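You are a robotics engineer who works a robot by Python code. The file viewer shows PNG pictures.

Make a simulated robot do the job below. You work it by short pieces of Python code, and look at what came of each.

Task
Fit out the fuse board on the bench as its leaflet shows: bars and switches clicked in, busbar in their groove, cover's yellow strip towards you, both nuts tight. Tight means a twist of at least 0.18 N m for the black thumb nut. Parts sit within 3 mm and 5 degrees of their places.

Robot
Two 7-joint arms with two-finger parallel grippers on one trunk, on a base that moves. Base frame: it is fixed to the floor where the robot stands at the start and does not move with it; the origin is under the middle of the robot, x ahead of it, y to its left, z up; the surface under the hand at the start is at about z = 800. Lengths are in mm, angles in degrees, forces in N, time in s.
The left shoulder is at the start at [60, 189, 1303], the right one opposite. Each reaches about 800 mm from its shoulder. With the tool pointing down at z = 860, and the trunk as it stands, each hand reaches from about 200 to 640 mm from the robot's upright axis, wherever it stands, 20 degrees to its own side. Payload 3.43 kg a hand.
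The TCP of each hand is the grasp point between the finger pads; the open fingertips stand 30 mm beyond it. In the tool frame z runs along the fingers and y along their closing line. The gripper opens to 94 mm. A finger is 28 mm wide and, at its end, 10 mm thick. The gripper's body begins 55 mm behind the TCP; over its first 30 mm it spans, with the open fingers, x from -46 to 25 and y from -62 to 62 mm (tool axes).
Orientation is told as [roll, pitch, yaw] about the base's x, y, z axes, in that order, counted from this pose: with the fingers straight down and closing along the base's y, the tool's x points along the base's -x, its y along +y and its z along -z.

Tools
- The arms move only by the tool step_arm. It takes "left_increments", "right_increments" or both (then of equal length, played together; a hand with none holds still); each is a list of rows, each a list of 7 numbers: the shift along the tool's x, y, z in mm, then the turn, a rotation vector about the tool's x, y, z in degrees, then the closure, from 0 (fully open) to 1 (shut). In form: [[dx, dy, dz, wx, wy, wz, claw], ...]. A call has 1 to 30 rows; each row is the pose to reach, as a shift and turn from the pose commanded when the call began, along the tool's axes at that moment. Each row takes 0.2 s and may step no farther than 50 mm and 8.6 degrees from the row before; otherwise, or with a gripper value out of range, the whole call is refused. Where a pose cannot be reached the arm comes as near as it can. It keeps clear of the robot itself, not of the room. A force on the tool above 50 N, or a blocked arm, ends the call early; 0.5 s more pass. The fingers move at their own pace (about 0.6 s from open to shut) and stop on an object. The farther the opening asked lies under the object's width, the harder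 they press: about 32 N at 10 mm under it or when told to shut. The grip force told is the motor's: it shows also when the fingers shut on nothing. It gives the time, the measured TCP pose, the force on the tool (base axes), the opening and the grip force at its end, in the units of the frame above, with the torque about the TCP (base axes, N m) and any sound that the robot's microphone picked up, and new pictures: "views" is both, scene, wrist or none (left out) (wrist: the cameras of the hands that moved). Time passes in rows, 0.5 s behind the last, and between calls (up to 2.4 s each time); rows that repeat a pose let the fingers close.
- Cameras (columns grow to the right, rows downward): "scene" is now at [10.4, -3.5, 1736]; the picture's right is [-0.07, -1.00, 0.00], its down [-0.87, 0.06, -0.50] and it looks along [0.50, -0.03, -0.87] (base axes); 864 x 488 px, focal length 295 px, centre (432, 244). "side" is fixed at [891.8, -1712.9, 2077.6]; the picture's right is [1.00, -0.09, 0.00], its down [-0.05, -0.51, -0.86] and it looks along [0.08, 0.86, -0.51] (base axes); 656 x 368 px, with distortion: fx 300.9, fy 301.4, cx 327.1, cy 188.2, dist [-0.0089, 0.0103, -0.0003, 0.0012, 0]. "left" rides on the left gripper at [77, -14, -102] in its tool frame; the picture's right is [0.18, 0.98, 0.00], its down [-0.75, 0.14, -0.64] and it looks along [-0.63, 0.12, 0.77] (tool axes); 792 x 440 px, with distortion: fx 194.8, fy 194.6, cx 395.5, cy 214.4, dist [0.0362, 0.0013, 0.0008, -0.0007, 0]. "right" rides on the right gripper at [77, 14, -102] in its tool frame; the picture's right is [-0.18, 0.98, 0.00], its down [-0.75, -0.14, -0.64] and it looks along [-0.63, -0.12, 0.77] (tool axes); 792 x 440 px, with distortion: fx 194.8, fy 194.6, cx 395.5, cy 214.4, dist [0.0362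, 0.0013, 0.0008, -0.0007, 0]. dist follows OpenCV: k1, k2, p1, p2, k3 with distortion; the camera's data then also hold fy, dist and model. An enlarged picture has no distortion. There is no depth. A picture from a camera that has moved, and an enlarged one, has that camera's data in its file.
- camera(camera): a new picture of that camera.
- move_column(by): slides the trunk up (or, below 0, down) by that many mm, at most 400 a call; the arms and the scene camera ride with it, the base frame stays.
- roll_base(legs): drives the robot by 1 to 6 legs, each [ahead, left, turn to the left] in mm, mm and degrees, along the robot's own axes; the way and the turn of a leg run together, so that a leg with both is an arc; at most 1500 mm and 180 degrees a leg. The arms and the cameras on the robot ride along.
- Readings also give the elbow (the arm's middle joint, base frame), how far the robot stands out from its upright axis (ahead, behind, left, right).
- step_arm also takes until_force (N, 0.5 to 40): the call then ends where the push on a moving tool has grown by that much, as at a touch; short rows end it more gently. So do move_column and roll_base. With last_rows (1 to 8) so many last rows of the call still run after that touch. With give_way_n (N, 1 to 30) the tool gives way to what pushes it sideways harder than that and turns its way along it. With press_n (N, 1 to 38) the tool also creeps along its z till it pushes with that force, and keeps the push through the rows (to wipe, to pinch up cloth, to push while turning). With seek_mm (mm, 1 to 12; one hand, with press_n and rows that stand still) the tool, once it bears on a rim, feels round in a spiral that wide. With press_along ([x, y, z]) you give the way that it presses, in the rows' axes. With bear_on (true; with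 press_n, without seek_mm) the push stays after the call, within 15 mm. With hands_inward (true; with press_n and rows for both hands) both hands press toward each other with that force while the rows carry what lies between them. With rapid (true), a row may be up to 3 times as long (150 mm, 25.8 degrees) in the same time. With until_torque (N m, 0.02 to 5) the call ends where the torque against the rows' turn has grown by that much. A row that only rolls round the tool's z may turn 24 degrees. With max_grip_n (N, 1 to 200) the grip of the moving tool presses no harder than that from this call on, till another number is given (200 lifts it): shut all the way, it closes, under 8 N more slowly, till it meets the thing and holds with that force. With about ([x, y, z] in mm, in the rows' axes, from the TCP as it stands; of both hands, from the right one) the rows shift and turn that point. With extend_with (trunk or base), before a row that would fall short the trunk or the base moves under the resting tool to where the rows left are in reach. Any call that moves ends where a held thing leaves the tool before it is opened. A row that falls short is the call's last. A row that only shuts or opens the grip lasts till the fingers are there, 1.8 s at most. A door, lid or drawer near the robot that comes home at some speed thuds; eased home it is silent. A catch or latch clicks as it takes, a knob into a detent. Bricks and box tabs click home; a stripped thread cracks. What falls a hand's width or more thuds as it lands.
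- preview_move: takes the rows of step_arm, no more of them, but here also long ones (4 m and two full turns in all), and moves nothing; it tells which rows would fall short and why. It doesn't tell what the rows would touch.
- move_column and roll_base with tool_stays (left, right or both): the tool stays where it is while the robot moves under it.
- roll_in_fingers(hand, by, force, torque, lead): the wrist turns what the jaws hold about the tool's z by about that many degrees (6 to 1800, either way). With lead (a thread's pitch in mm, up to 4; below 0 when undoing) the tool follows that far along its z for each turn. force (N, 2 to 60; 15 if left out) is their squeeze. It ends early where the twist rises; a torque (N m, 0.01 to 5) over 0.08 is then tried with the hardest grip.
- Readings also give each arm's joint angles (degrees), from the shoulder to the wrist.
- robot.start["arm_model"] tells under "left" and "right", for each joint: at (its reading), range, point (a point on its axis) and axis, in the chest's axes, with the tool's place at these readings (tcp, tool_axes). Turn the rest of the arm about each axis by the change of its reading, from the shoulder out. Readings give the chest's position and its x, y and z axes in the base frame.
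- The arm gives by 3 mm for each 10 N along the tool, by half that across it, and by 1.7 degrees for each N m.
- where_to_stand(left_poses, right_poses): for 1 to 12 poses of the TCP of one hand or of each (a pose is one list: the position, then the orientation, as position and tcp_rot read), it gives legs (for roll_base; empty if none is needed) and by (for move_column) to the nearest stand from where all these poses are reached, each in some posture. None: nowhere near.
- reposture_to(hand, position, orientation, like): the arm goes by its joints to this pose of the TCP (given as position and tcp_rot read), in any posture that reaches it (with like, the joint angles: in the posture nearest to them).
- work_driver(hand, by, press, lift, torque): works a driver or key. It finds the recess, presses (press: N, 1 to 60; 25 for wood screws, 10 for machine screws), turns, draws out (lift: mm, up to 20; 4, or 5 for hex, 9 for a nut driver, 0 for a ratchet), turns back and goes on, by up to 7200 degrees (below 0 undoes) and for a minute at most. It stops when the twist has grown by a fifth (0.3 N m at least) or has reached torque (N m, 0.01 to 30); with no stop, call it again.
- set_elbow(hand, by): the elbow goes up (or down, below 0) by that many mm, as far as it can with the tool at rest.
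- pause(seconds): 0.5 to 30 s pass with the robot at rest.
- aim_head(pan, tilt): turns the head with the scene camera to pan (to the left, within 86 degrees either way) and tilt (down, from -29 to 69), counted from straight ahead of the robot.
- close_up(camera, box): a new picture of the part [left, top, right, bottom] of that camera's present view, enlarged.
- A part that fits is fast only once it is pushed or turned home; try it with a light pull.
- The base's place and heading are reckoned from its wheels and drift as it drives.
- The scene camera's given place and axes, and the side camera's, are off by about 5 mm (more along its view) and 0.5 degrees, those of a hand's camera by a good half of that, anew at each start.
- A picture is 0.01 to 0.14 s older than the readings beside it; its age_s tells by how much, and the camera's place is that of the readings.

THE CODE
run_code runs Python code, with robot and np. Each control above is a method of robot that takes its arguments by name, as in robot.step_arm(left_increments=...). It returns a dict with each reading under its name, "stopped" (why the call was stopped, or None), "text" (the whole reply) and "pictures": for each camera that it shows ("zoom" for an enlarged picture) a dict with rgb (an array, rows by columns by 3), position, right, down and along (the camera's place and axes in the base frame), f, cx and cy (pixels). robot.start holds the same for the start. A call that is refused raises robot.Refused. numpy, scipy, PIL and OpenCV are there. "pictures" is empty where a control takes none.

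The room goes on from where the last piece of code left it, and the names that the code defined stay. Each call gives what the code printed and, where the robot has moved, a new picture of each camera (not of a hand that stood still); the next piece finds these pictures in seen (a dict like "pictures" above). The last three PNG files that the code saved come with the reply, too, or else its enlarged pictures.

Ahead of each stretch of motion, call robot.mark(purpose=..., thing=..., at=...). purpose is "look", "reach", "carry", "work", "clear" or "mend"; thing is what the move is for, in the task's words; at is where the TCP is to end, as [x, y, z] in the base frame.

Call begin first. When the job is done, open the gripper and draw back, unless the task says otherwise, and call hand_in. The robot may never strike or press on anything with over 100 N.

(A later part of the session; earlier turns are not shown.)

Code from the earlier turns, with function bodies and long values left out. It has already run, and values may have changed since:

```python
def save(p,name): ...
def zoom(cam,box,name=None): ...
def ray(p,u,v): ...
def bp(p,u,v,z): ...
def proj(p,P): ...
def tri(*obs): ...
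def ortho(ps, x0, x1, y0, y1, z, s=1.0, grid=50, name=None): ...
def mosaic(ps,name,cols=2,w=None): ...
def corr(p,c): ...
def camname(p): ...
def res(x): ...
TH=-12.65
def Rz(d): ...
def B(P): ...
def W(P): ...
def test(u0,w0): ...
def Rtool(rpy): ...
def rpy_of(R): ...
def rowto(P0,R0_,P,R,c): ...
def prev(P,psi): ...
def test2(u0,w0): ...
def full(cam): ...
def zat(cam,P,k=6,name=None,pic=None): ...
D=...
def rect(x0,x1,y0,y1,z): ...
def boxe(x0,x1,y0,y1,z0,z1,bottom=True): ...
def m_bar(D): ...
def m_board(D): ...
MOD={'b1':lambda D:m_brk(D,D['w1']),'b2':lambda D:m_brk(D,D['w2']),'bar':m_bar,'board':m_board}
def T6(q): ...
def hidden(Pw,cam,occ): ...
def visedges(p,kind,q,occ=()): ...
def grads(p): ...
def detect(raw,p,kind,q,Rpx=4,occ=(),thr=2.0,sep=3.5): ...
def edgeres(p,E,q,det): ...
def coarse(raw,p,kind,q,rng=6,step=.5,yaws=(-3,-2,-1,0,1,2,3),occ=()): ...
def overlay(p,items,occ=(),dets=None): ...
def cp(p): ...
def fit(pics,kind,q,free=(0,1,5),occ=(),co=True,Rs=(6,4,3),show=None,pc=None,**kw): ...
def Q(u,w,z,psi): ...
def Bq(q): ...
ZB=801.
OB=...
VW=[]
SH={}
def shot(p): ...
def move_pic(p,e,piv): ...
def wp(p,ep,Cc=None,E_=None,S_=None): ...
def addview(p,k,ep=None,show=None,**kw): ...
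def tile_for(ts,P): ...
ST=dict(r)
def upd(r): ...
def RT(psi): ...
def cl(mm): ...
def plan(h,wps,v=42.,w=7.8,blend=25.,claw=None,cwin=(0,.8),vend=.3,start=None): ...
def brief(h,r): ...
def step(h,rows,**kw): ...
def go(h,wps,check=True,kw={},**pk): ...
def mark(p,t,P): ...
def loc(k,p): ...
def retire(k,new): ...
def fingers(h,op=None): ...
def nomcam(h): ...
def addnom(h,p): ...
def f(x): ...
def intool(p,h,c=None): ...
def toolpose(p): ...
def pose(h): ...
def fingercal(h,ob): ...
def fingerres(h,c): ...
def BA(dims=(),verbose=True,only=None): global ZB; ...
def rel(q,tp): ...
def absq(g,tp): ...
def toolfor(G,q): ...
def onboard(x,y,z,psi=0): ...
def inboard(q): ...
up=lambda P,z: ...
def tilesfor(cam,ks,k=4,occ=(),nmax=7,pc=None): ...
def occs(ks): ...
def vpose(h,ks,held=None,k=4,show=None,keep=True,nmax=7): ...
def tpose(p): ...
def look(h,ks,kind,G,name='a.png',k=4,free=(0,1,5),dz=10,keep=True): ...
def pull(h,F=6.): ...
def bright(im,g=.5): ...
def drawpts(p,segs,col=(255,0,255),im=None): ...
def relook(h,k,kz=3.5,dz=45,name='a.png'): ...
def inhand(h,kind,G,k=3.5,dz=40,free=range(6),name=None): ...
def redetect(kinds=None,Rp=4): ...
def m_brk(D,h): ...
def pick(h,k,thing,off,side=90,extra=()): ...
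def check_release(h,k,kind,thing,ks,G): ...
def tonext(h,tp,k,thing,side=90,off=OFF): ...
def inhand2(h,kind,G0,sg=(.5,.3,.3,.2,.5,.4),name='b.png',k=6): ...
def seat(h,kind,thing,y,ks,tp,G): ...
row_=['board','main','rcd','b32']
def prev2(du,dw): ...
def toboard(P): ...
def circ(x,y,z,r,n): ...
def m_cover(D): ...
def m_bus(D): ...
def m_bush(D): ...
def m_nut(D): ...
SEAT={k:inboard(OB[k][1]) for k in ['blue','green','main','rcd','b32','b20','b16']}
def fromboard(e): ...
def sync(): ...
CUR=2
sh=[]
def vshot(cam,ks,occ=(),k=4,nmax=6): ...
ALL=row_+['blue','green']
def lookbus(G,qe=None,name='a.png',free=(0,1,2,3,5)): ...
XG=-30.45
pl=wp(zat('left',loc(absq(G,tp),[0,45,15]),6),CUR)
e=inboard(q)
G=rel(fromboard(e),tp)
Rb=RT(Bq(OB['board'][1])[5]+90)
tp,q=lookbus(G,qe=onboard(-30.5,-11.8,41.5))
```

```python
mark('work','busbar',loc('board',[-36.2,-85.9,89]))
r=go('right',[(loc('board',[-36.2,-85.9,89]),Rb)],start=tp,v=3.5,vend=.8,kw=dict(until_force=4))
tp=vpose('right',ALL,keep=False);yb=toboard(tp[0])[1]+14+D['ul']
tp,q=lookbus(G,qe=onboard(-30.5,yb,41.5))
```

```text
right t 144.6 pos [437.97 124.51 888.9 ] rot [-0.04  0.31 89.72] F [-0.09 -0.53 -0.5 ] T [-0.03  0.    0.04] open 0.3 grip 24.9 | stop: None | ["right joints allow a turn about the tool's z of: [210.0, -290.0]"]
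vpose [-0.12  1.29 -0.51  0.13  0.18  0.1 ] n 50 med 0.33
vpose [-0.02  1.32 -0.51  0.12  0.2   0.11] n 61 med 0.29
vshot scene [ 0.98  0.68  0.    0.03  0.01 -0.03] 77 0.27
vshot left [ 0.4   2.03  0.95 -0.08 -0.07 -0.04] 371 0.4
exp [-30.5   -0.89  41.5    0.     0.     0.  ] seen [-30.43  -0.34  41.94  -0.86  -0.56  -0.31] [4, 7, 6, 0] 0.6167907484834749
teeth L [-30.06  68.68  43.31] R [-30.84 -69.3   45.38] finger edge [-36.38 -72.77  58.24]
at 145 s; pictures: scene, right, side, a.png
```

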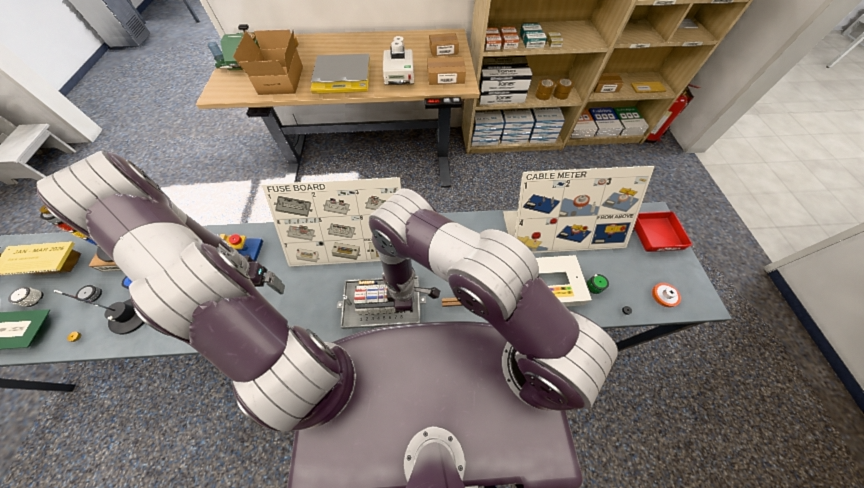

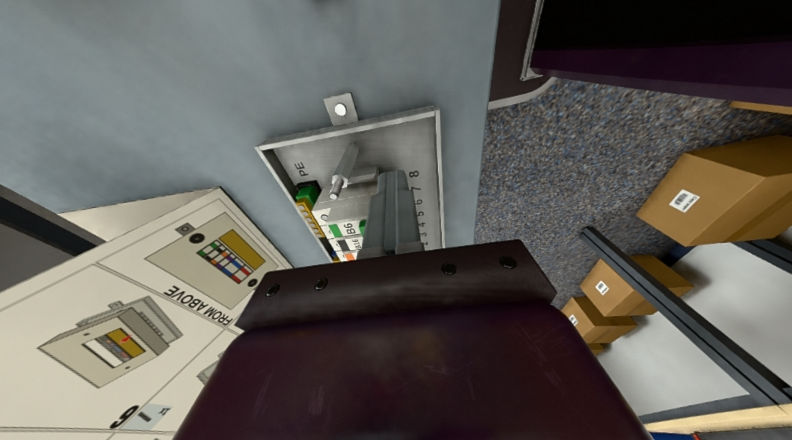

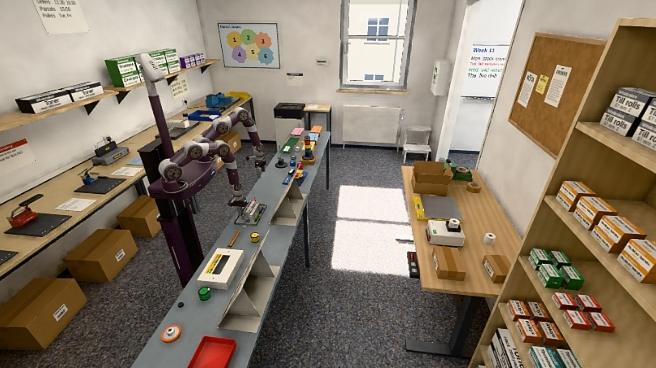

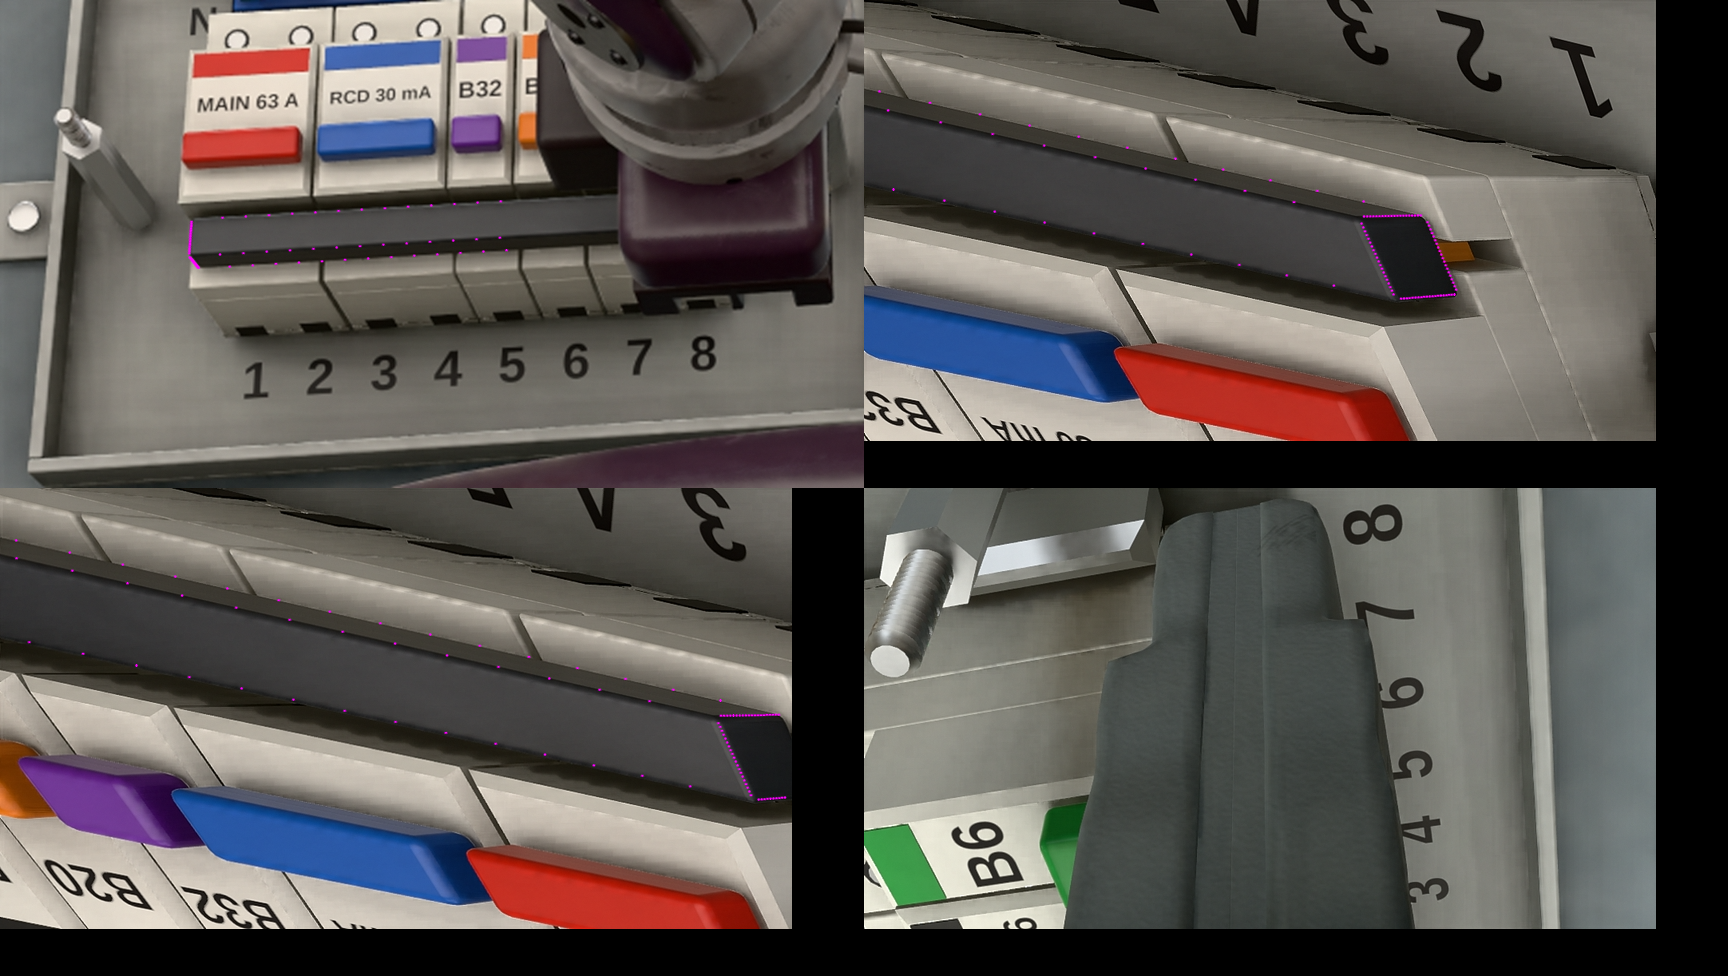

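```python
mark('work','busbar',loc('board',[-36,0,96]))
r=go('right',[(loc('board',[-36.5,-90,90]),Rb),(loc('board',[-37,-90,108]),Rb),(loc('board',[-36.5,-12,108]),Rb),(loc('board',[-36,0,102]),Rb)],start=tp,v=24,blend=5)
tp=vpose('right',ALL,keep=False);print(toboard(tp[0]))
r=go('right',[(loc('board',[-35.5,0,98.5]),Rb),(loc('board',[-35.5,0,90]),Rb)],start=tp,v=2.2,blend=.5,vend=1,kw=dict(until_force=10))
tp,q=lookbus(G,qe=onboard(-30.5,-.3,41.5));print(toboard(tp[0]))
```

```text
right t 146.4 pos [436.6  212.09 902.26] rot [-0.12 -0.02 89.75] F [ 0.1   0.94 -0.2 ] T [-0.05  0.01  0.  ] open 0.3 grip 24.9 | stop: None | ["right joints allow a turn about the tool's z of: [200.0, -130.0]"]
vpose [ 1.37  0.88  0.74 -0.07  0.24  0.07] n 178 med 0.31
[-36.5    0.45 102.64]
right t 148.2 pos [438.77 210.78 897.22] rot [-0.19  0.02 89.65] F [ 0.68 -0.77 -0.1 ] T [0.02 0.04 0.01] open 0.3 grip 24.9 | stop: stopped in row 6 (right hand): the force on the tool changed by as much as was asked; the commanded pose now lies on the row's line, as far along as the tool got | ["right joints allow a turn about the tool's z of: [200.0, -130.0]", "stopped in row 6 (right hand): the force on the tool changed by as much as was asked; the commanded pose now lies on the row's line, as far along as the tool got"]
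vpose [1.17 2.   0.14 0.01 0.29 0.15] n 175 med 0.29
vshot scene [ 0.8   0.31  0.05  0.01 -0.01  0.1 ] 71 0.36
vshot left [ 0.32  1.82  0.83 -0.07 -0.08 -0.02] 276 0.41
exp [-30.5  -0.3  41.5   0.    0.    0. ] seen [-29.95  -0.58  40.19   0.1   -0.25   0.24] [3, 5, 5, 4] 0.28262914161935987
teeth L [-30.24  68.41  42.71] R [-29.68 -69.59  42.47] finger edge [-35.05  14.28  67.06]
[-34.99   0.33  97.08]
at 148 s; pictures: scene, right, side, a.png
```

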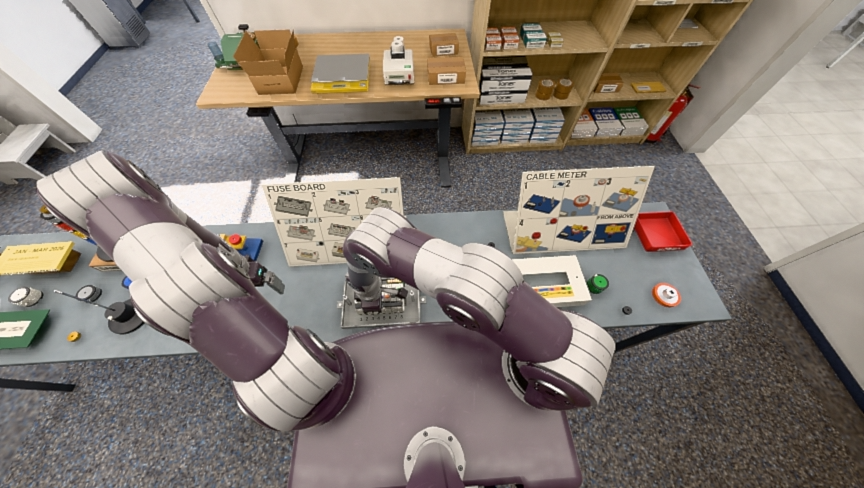

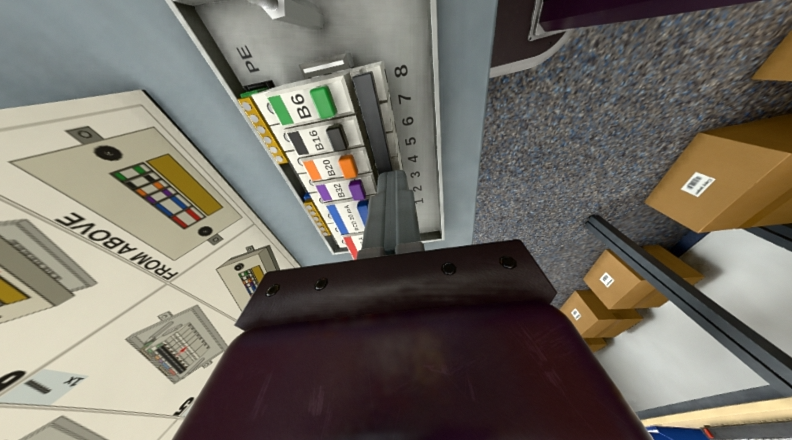

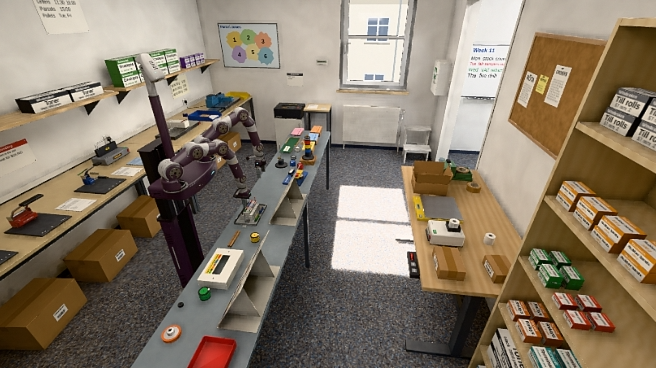

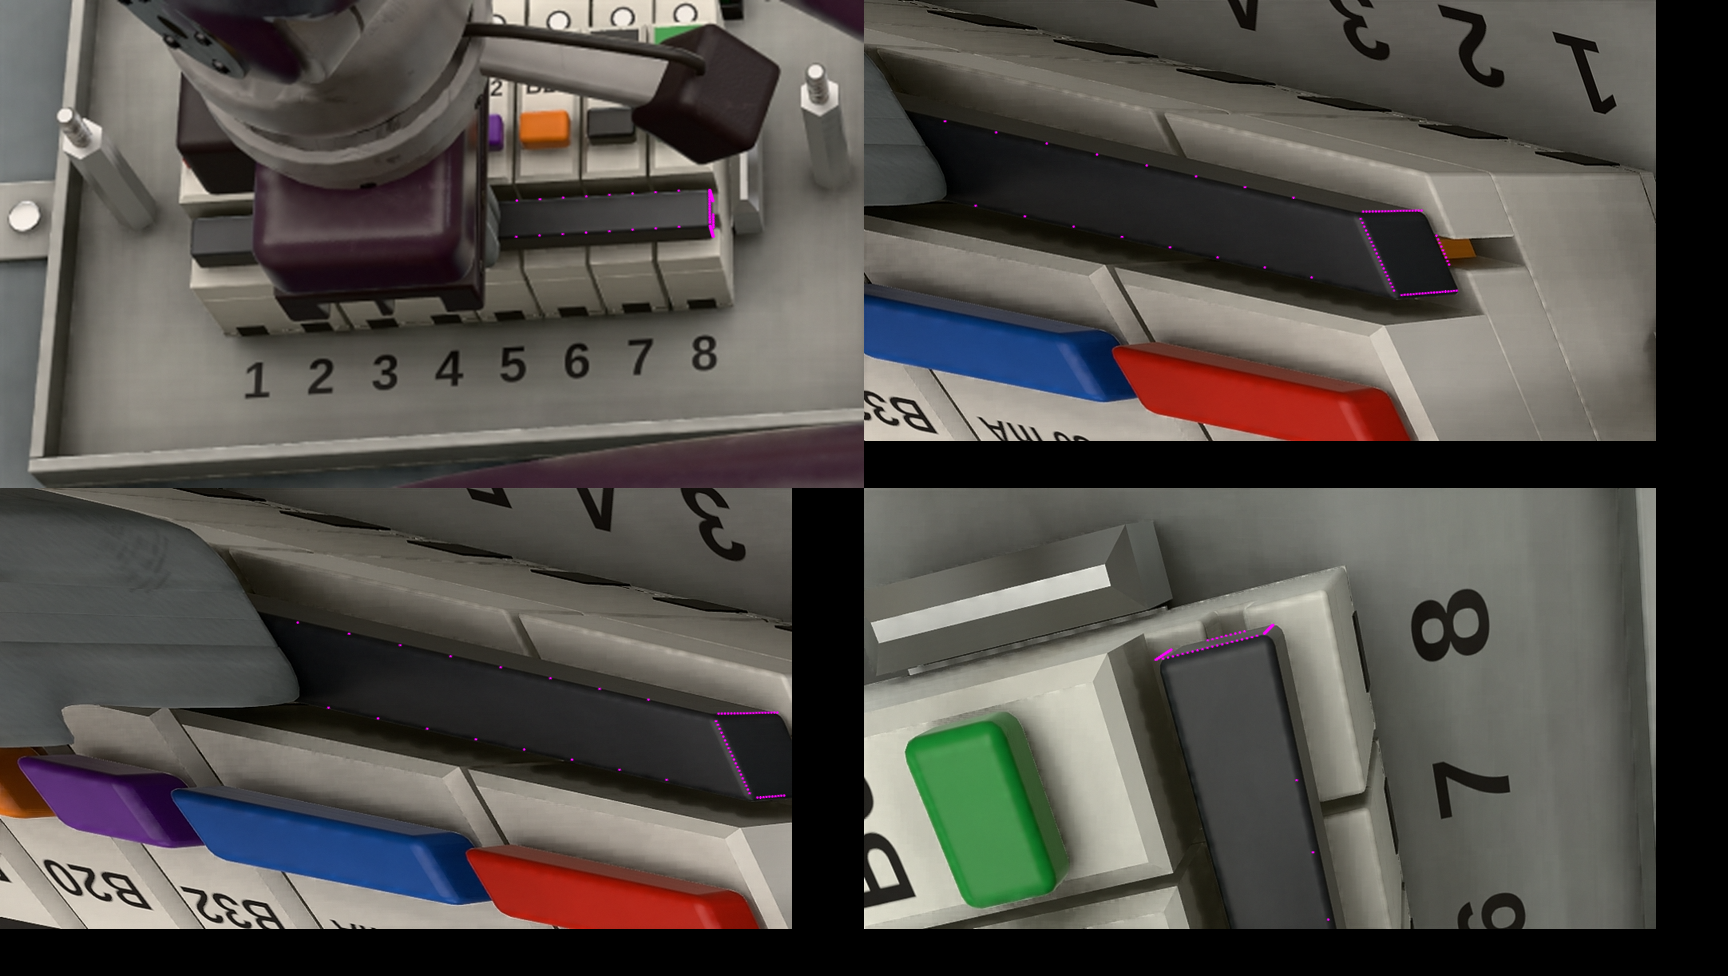

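```python
OB['bus']=('bus',onboard(-30.3,-.4,41.3));SEAT['bus']=inboard(OB['bus'][1])
XC=(D['wu']+D['vu'])/2
psi=Bq(OB['cover'][1])[5]+90;Pm=loc('cover',[XC,0,D['vh']+30+18])
mark('reach','cover',loc('cover',[XC,0,D['vh']+25]))
P=tp[0]
r=go('right',[(up(P,945)+W([-4,0,0]),Rb),(up(P*.88+Pm*.12,955),None),(up(Pm*.93+P*.07,940),RT(psi)),(Pm,RT(psi))],start=tp,claw=cl(74),cwin=(.3,.8),blend=20)
ps=zat('scene',loc('board',[0,0,40]),8,'b.png')
sh=[];tp=vpose('right',['cover'],show=sh);mosaic(sh[:4],'a.png');print(rel(OB['cover'][1],tp)[1])
```

```text
Traceback (most recent call last):
  File "code70", line 7, in <module>
    r=go('right',[(up(P,945)+W([-4,0,0]),Rb),(up(P*.88+Pm*.12,955),None),(up(Pm*.93+P*.07,940),RT(psi)),(Pm,RT(psi))],start=tp,claw=cl(74),cwin=(.3,.8),blend=20)
  File "code20", line 36, in go
    t=robot.preview_move(**{h+'_increments':rows})['text'];assert 'every row' in t,t
                                                                  ^^^^^^^^^^^^^^^^
AssertionError: right hand would fall short: row 14, 15, 16, 17 (row 14: joint 5 at its end (1 is at the shoulder); short by 21.0 mm and 0.0 degrees; another posture of the arm reaches the last pose; with extend_with the robot looks for a place from which the rows are in reach)
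at 148 s; pictures: scene, side
```

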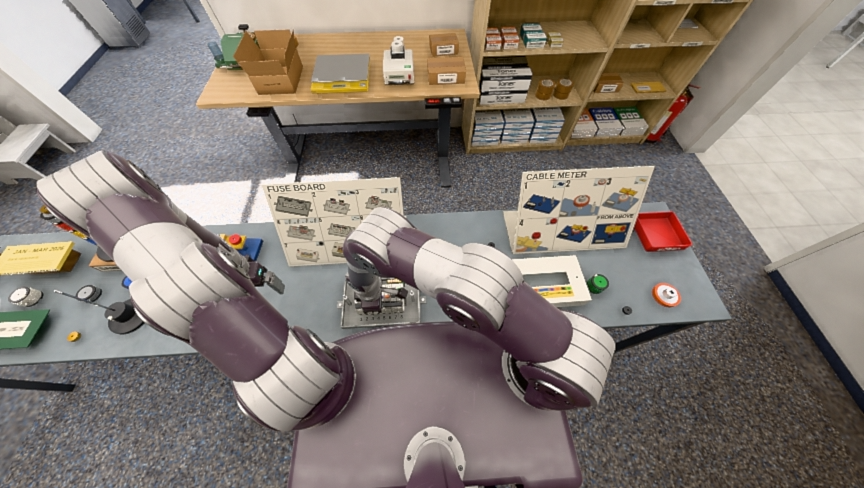

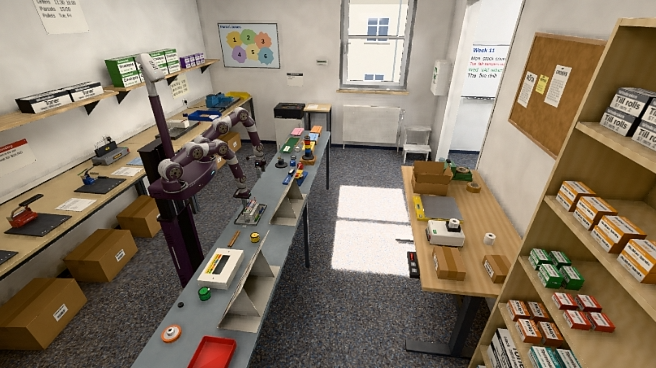

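```python
print(ST['right_joint angles'],ST['chest position'])
def pv(h,wps,**pk):
    rows=plan(h,wps,**pk);return len(rows),robot.preview_move(**{h+'_increments':rows[:30]})['text']
for um in (530,560,590):
    wps=[(up(P,945)+W([-4,0,0]),Rb),(W([470,160,958]),None),(W([um-10,10,958]),None),(W([um,-150,955]),None),(up(Pm,940)+W([5,35,0]),RT(psi)),(Pm,RT(psi))]
    print(um,pv('right',wps,start=tp,claw=cl(74),blend=20))
```

```text
[-54.6, 65.4, 22.1, 76.7, -0.4, 15.5, -34.9] [150.4, 35.4, 1315.9]
530 (17, 'every row is in reach')
560 (17, 'every row is in reach')
590 (18, 'every row is in reach')
at 148 s; pictures: scene, side
```

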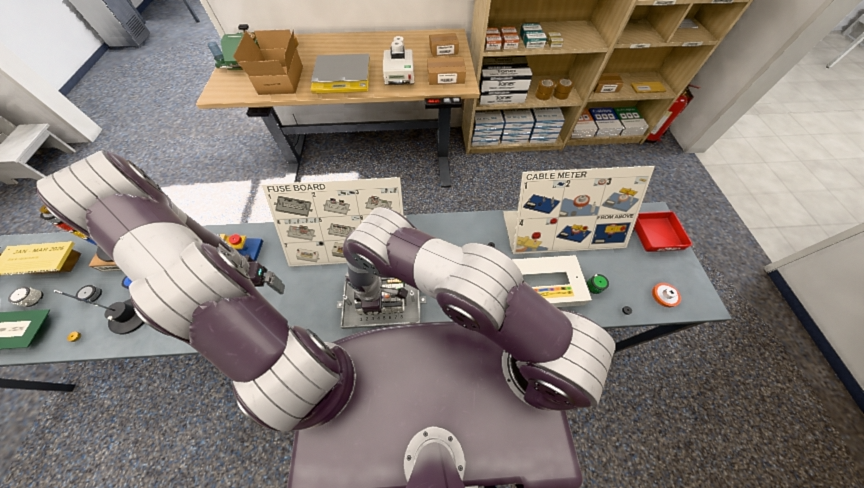

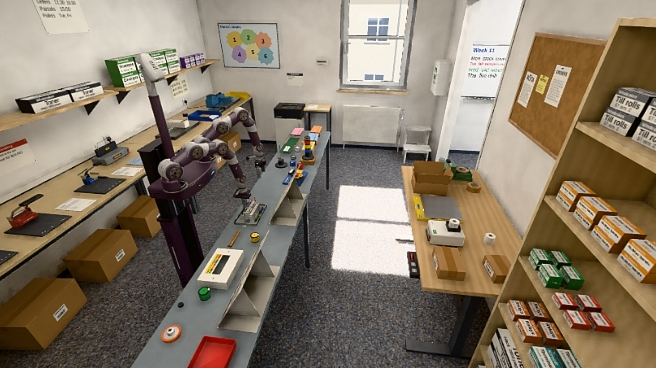

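```python
um=565
wps=[(up(P,945)+W([-4,0,0]),Rb),(W([470,160,958]),None),(W([um-10,10,958]),None),(W([um,-150,955]),None),(up(Pm,940)+W([5,35,0]),RT(psi)),(Pm,RT(psi))]
mark('reach','cover',loc('cover',[XC,0,D['vh']+25]))
r=go('right',wps,start=tp,claw=cl(74),cwin=(.3,.8),blend=20);print(r['right_joint angles'])
ps=zat('scene',loc('board',[0,0,40]),8,'b.png')
sh=[];tp=vpose('right',['cover','nutA'],show=sh);mosaic(sh[:4],'a.png');print(rel(OB['cover'][1],tp)[1])
vshot('scene',ALL,occs(['bus']),k=8);print(inboard(fit(ps,*OB['bus'],pc=[wp(ps,CUR)],co=False)[0]))
```

```text
right t 151.9 pos [ 549.84 -335.87  896.47] rot [-0.36 -0.21 90.14] F [-0.09 -0.53 -0.6 ] T [-0.01 -0.    0.02] open 74.2 grip 0.2 | stop: None | ["right joints allow a turn about the tool's z of: [290.0, -50.0]"]
[30.9, 63.8, 25.4, 75.4, 1.6, 15.3, -122.8]
vpose [-0.63 -0.27 -0.31  0.    0.    0.01] n 19 med 0.17
[-3.38 50.31 95.74]
vshot scene [ 0.73  1.89  0.03 -0.05 -0.01 -0.02] 107 0.35
[-30.06  -0.13  41.3    0.     0.    -0.2 ]
at 152 s; pictures: scene, right, side, b.png, a.png
```

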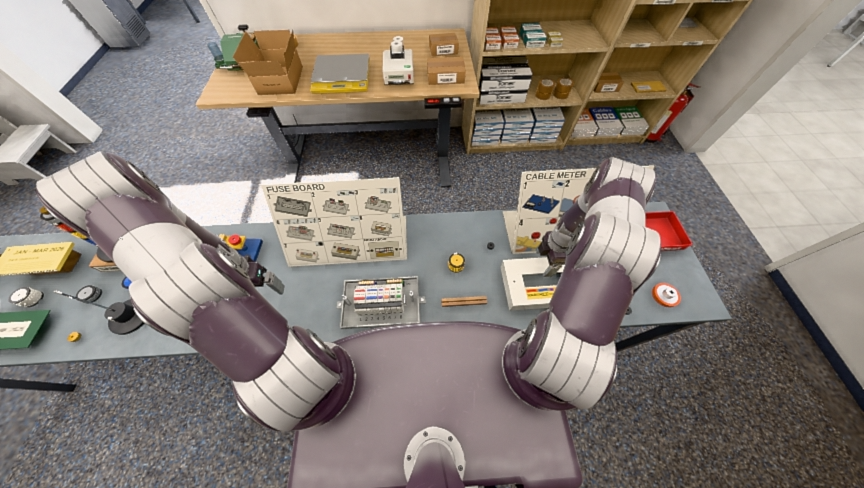

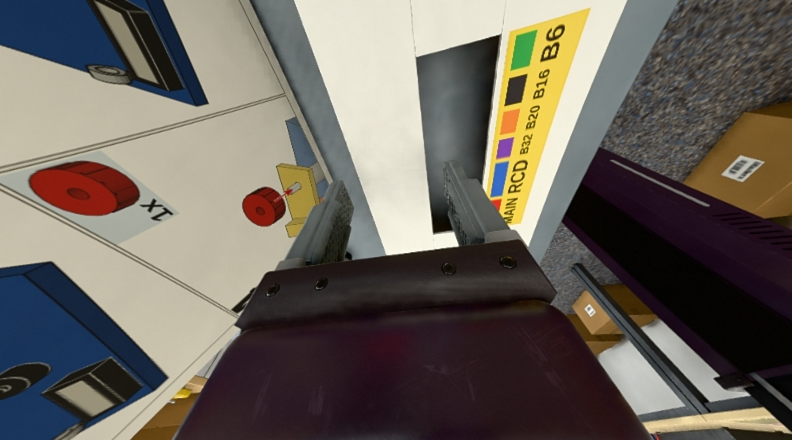

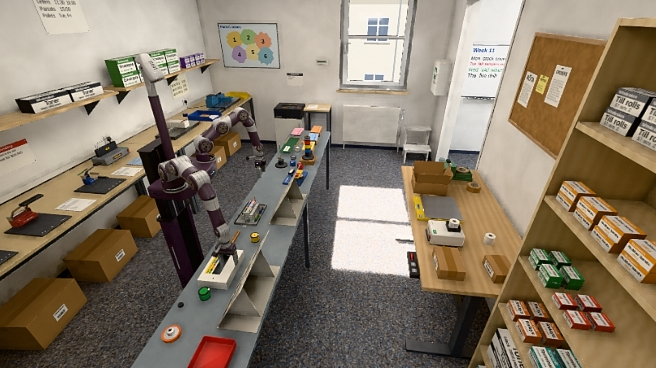

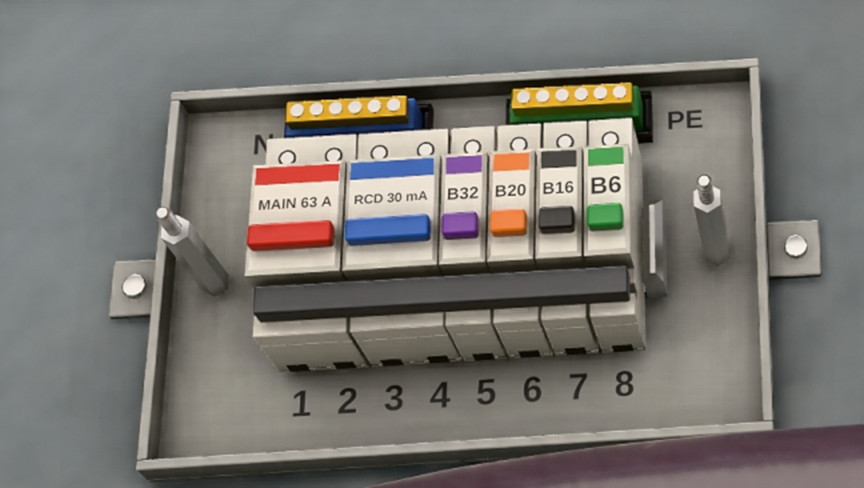

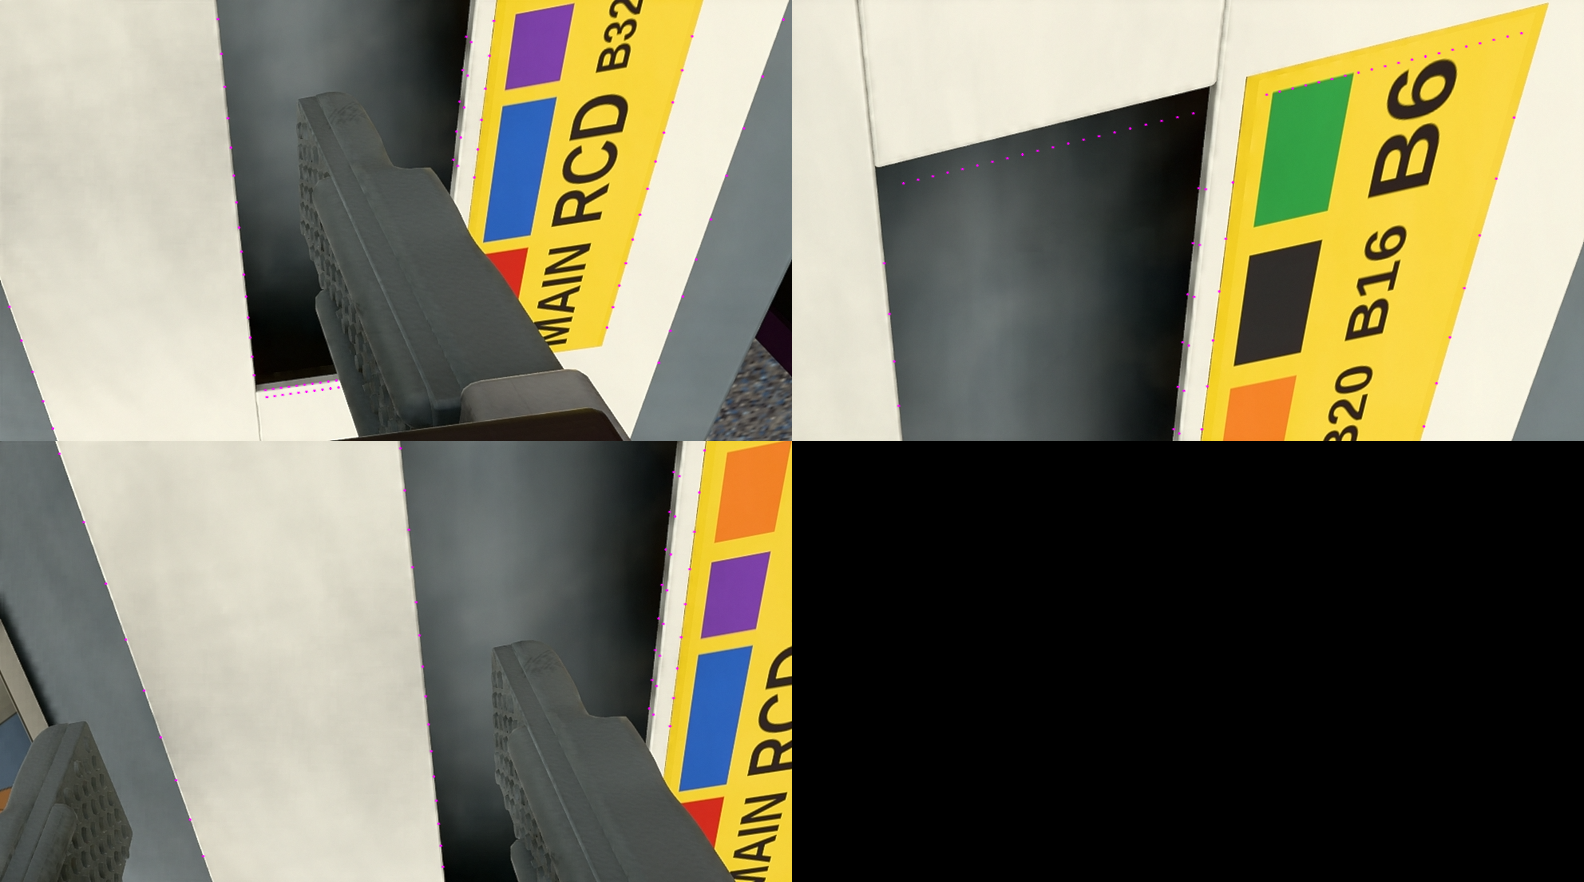

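```python
s_=shot(full('right'));VW[:]=[v for v in VW if shot(v['p'])!=s_];SH[s_]=np.r_[W([-.5,2.3,0]),0,0,0]
sh=[];tp=vpose('right',['cover'],show=sh);print(rel(OB['cover'][1],tp)[1])
ZG=D['vh']+30-5.2
r=go('right',[(loc('cover',[XC,0,ZG]),RT(psi))],start=tp,claw=cl(68),v=18)
s2=shot(full('right'));SH[s2]=SH[s_]*.5
tp=vpose('right',['cover'],show=sh,k=3);g=rel(OB['cover'][1],tp);print(g[1],rpy_of(Rz(-TH)@tp[1]),psi);mosaic(sh[:2]+sh[-2:],'a.png')
```

```text
vpose [-0.11  1.97 -0.34  0.07 -0.01  0.03] n 28 med 0.19
[-0.87 50.31 95.79]
right t 152.8 pos [ 550.8  -333.7   875.59] rot [-0.16 -0.11 90.15] F [-0.07  0.29  0.1 ] T [ 0.   -0.01  0.01] open 68.9 grip 0.1 | stop: None | ["right joints allow a turn about the tool's z of: [290.0, -50.0]"]
vpose [ 1.07  1.83  0.16  0.03 -0.02 -0.02] n 15 med 0.21
[ 1.09 52.18 75.5 ] [-0.18 -0.14 90.13] 90.34911213725987
at 153 s; pictures: scene, right, side, a.png
```

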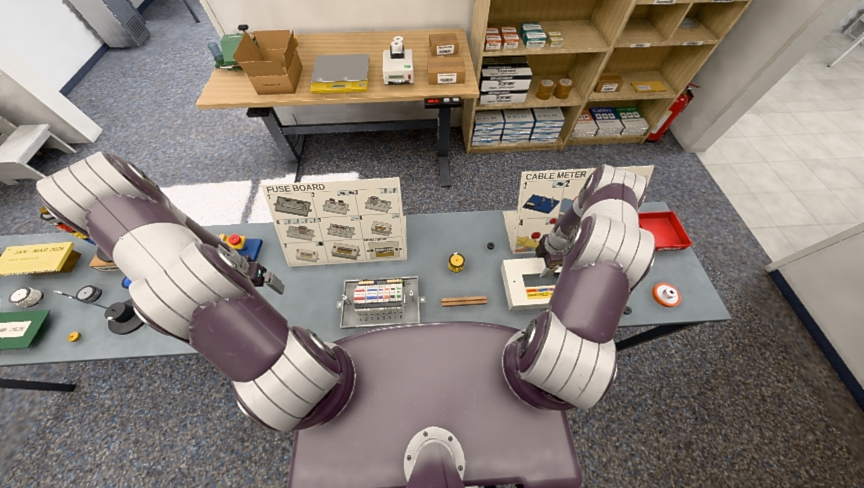

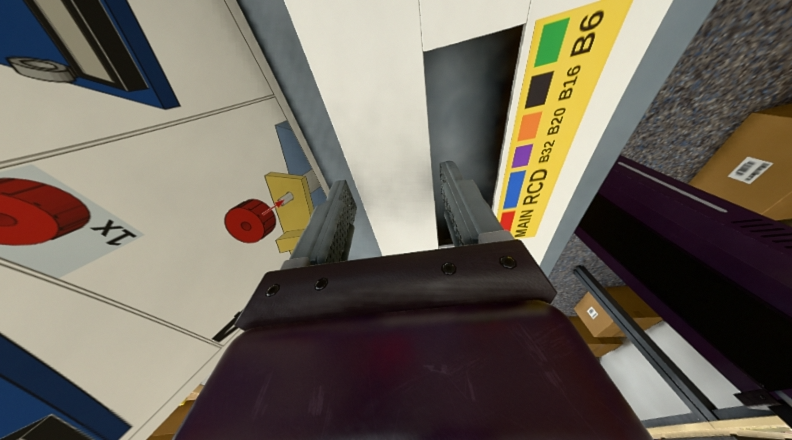

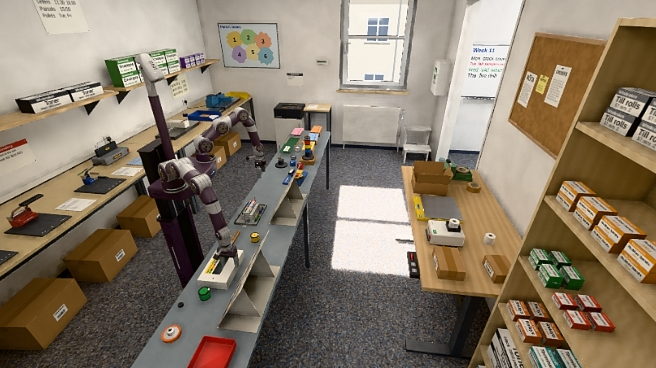

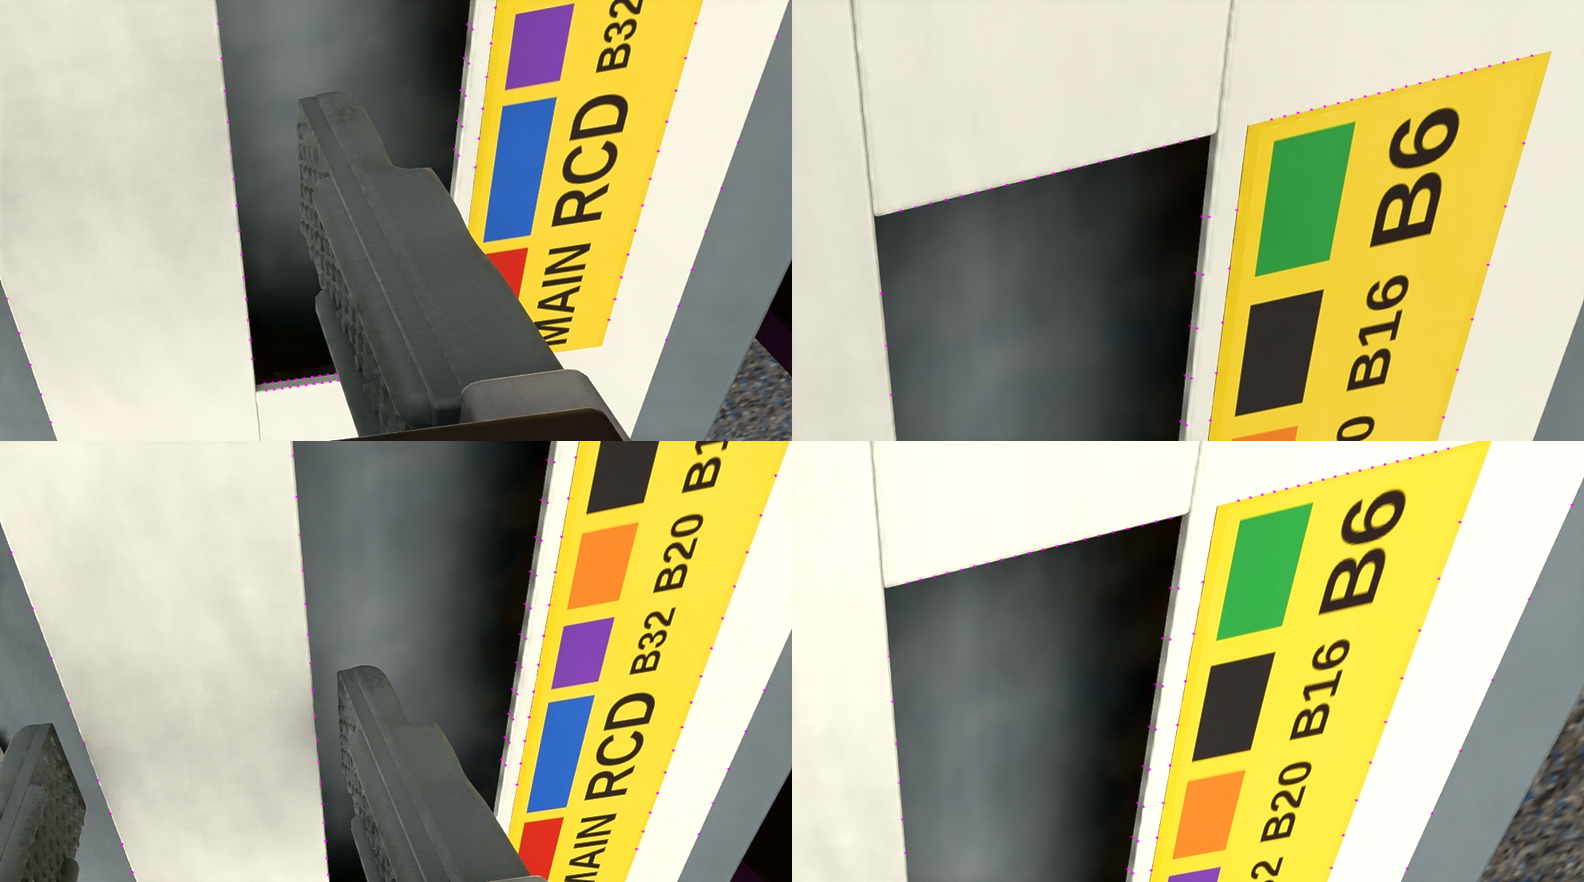

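```python
r=step('right',[[1.0,0.5,0,0,0,-0.2,1.0]]);assert 53<r['right_opening']<58
G=inhand2('right','cover',(Rtool([0,0,90]).T,np.array([0.1,51.6,75.5])),sg=(1,1,1,1,1,1),k=3,name=None)
retire('cover','cover0')
mark('carry','cover',toolfor(G,onboard(0,0,28))[0])
r=go('right',[(tp[0]+[0,0,18],tp[1])],start=tp,v=9,vend=1)
G1=inhand2('right','cover',G,sg=(2,2,2,3,3,3),k=3,name='a.png')
```

```text
right t 153.8 pos [ 550.28 -333.19  875.05] rot [-0.22 -0.14 90.48] F [0.09 0.53 0.4 ] T [-0.01 -0.09 -0.04] open 56.5 grip 32.2 | stop: None | ["right joints allow a turn about the tool's z of: [290.0, -50.0]"]
in hand [-0.4  51.69 74.91] d [-0.55 -0.03 -0.47 -0.13  0.13  0.09] 16
right t 154.8 pos [ 550.87 -334.08  893.49] rot [-0.33 -0.08 90.38] F [-0.28 -0.58 -2.1 ] T [ 0.01 -0.14 -0.02] open 56.5 grip 32.2 | stop: None | ["right joints allow a turn about the tool's z of: [290.0, -50.0]"]
in hand [-0.4  51.65 74.86] d [ 0.01 -0.01 -0.09  0.04 -0.01 -0.01] 15
at 155 s; pictures: scene, right, side, a.png
```

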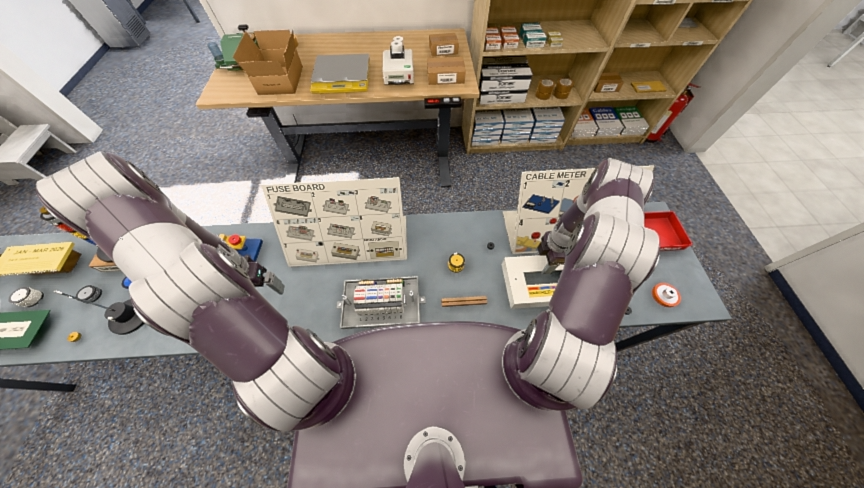

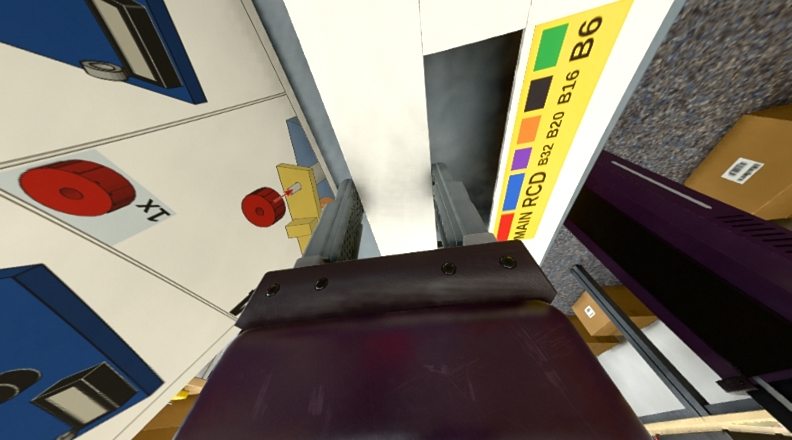

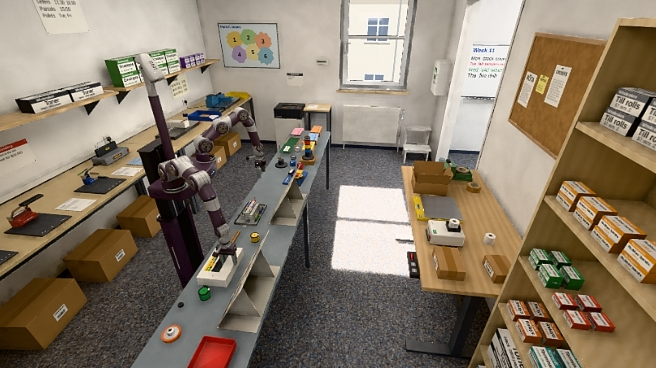

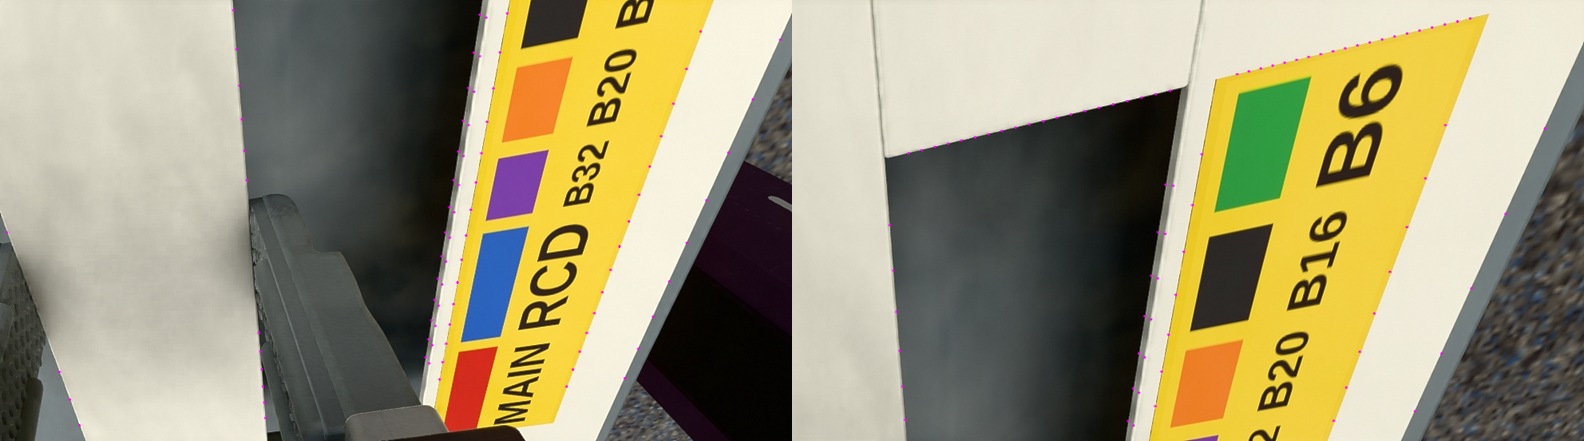

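```python
G=G1;P=tp[0]+[0,0,18];Pt,Rt=toolfor(G,onboard(0,0,48))
wps=[(up(P,945),tp[1]),(W([562,-270,985]),None),(W([562,-60,987]),Rt),(up(Pt,987),Rt),(Pt,Rt)]
r=go('right',wps,v=36,blend=16);print(r['right_joint angles'])
G=inhand2('right','cover',G,sg=(2,2,2,3,3,3),k=3,name=None)
def lookcover(G,name='a.png',qe=None):
    if qe is None:
        tp=vpose('right',row_[1:],('cover',G),keep=False);qe=absq(G,tp)
    else: tp=None
    oc=fingers('right')+[(T6(qe),MOD['cover'](D)[1]+np.array([-2,2]*3))]
    vshot('scene',ALL,oc,k=8)
    ps=[zat('scene',loc(qe,[0,70,50]),12),zat('scene',loc(qe,[0,-70,50]),12),zat('left',loc(qe,[0,90,50]),5),zat('right',loc(qe,[0,-50,50]),3)]
    print('cover',inboard(qe),'holes',toboard(loc(qe,[0,104,48])),toboard(loc(qe,[0,-104,48])))
    out=[]
    for p in ps:
        pc=wp(p,CUR);im=overlay(pc,[('cover',qe)]+[OB[k] for k in row_],fingers('right')+[(T6(qe),MOD['cover'](D)[1])]+occs(row_))
        for s in (1,-1): im=drawpts(pc,[(loc('board',[0,s*104.1,86]),)*2],(0,255,0),im)
        out.append(im)
    mosaic(out,name);return tp,qe
tp,q=lookcover(G)
```

```text
right t 159.5 pos [523.19 211.77 924.21] rot [ 0.23  0.03 89.87] F [-0.93  0.51 -1.6 ] T [-0.04 -0.12 -0.02] open 56.5 grip 32.3 | stop: None | ["right joints allow a turn about the tool's z of: [210.0, -120.0]"]
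[-46.1, 67.4, 19.5, 64.4, 0.4, 28.6, -44.2]
in hand [-0.45 51.7  74.89] d [-0.01  0.02  0.06 -0.03 -0.03  0.01] 15
vpose [ 0.73  1.17 -1.32  0.15  0.1   0.18] n 40 med 0.25
vshot scene [ 0.08  0.06 -0.06  0.03 -0.04  0.07] 31 0.26
cover [-2.75  1.4  48.34 -0.    0.49  0.2 ] holes [ -2.71 105.4   96.33] [  -1.97 -102.6    96.33]
at 159 s; pictures: scene, right, side, a.png
```

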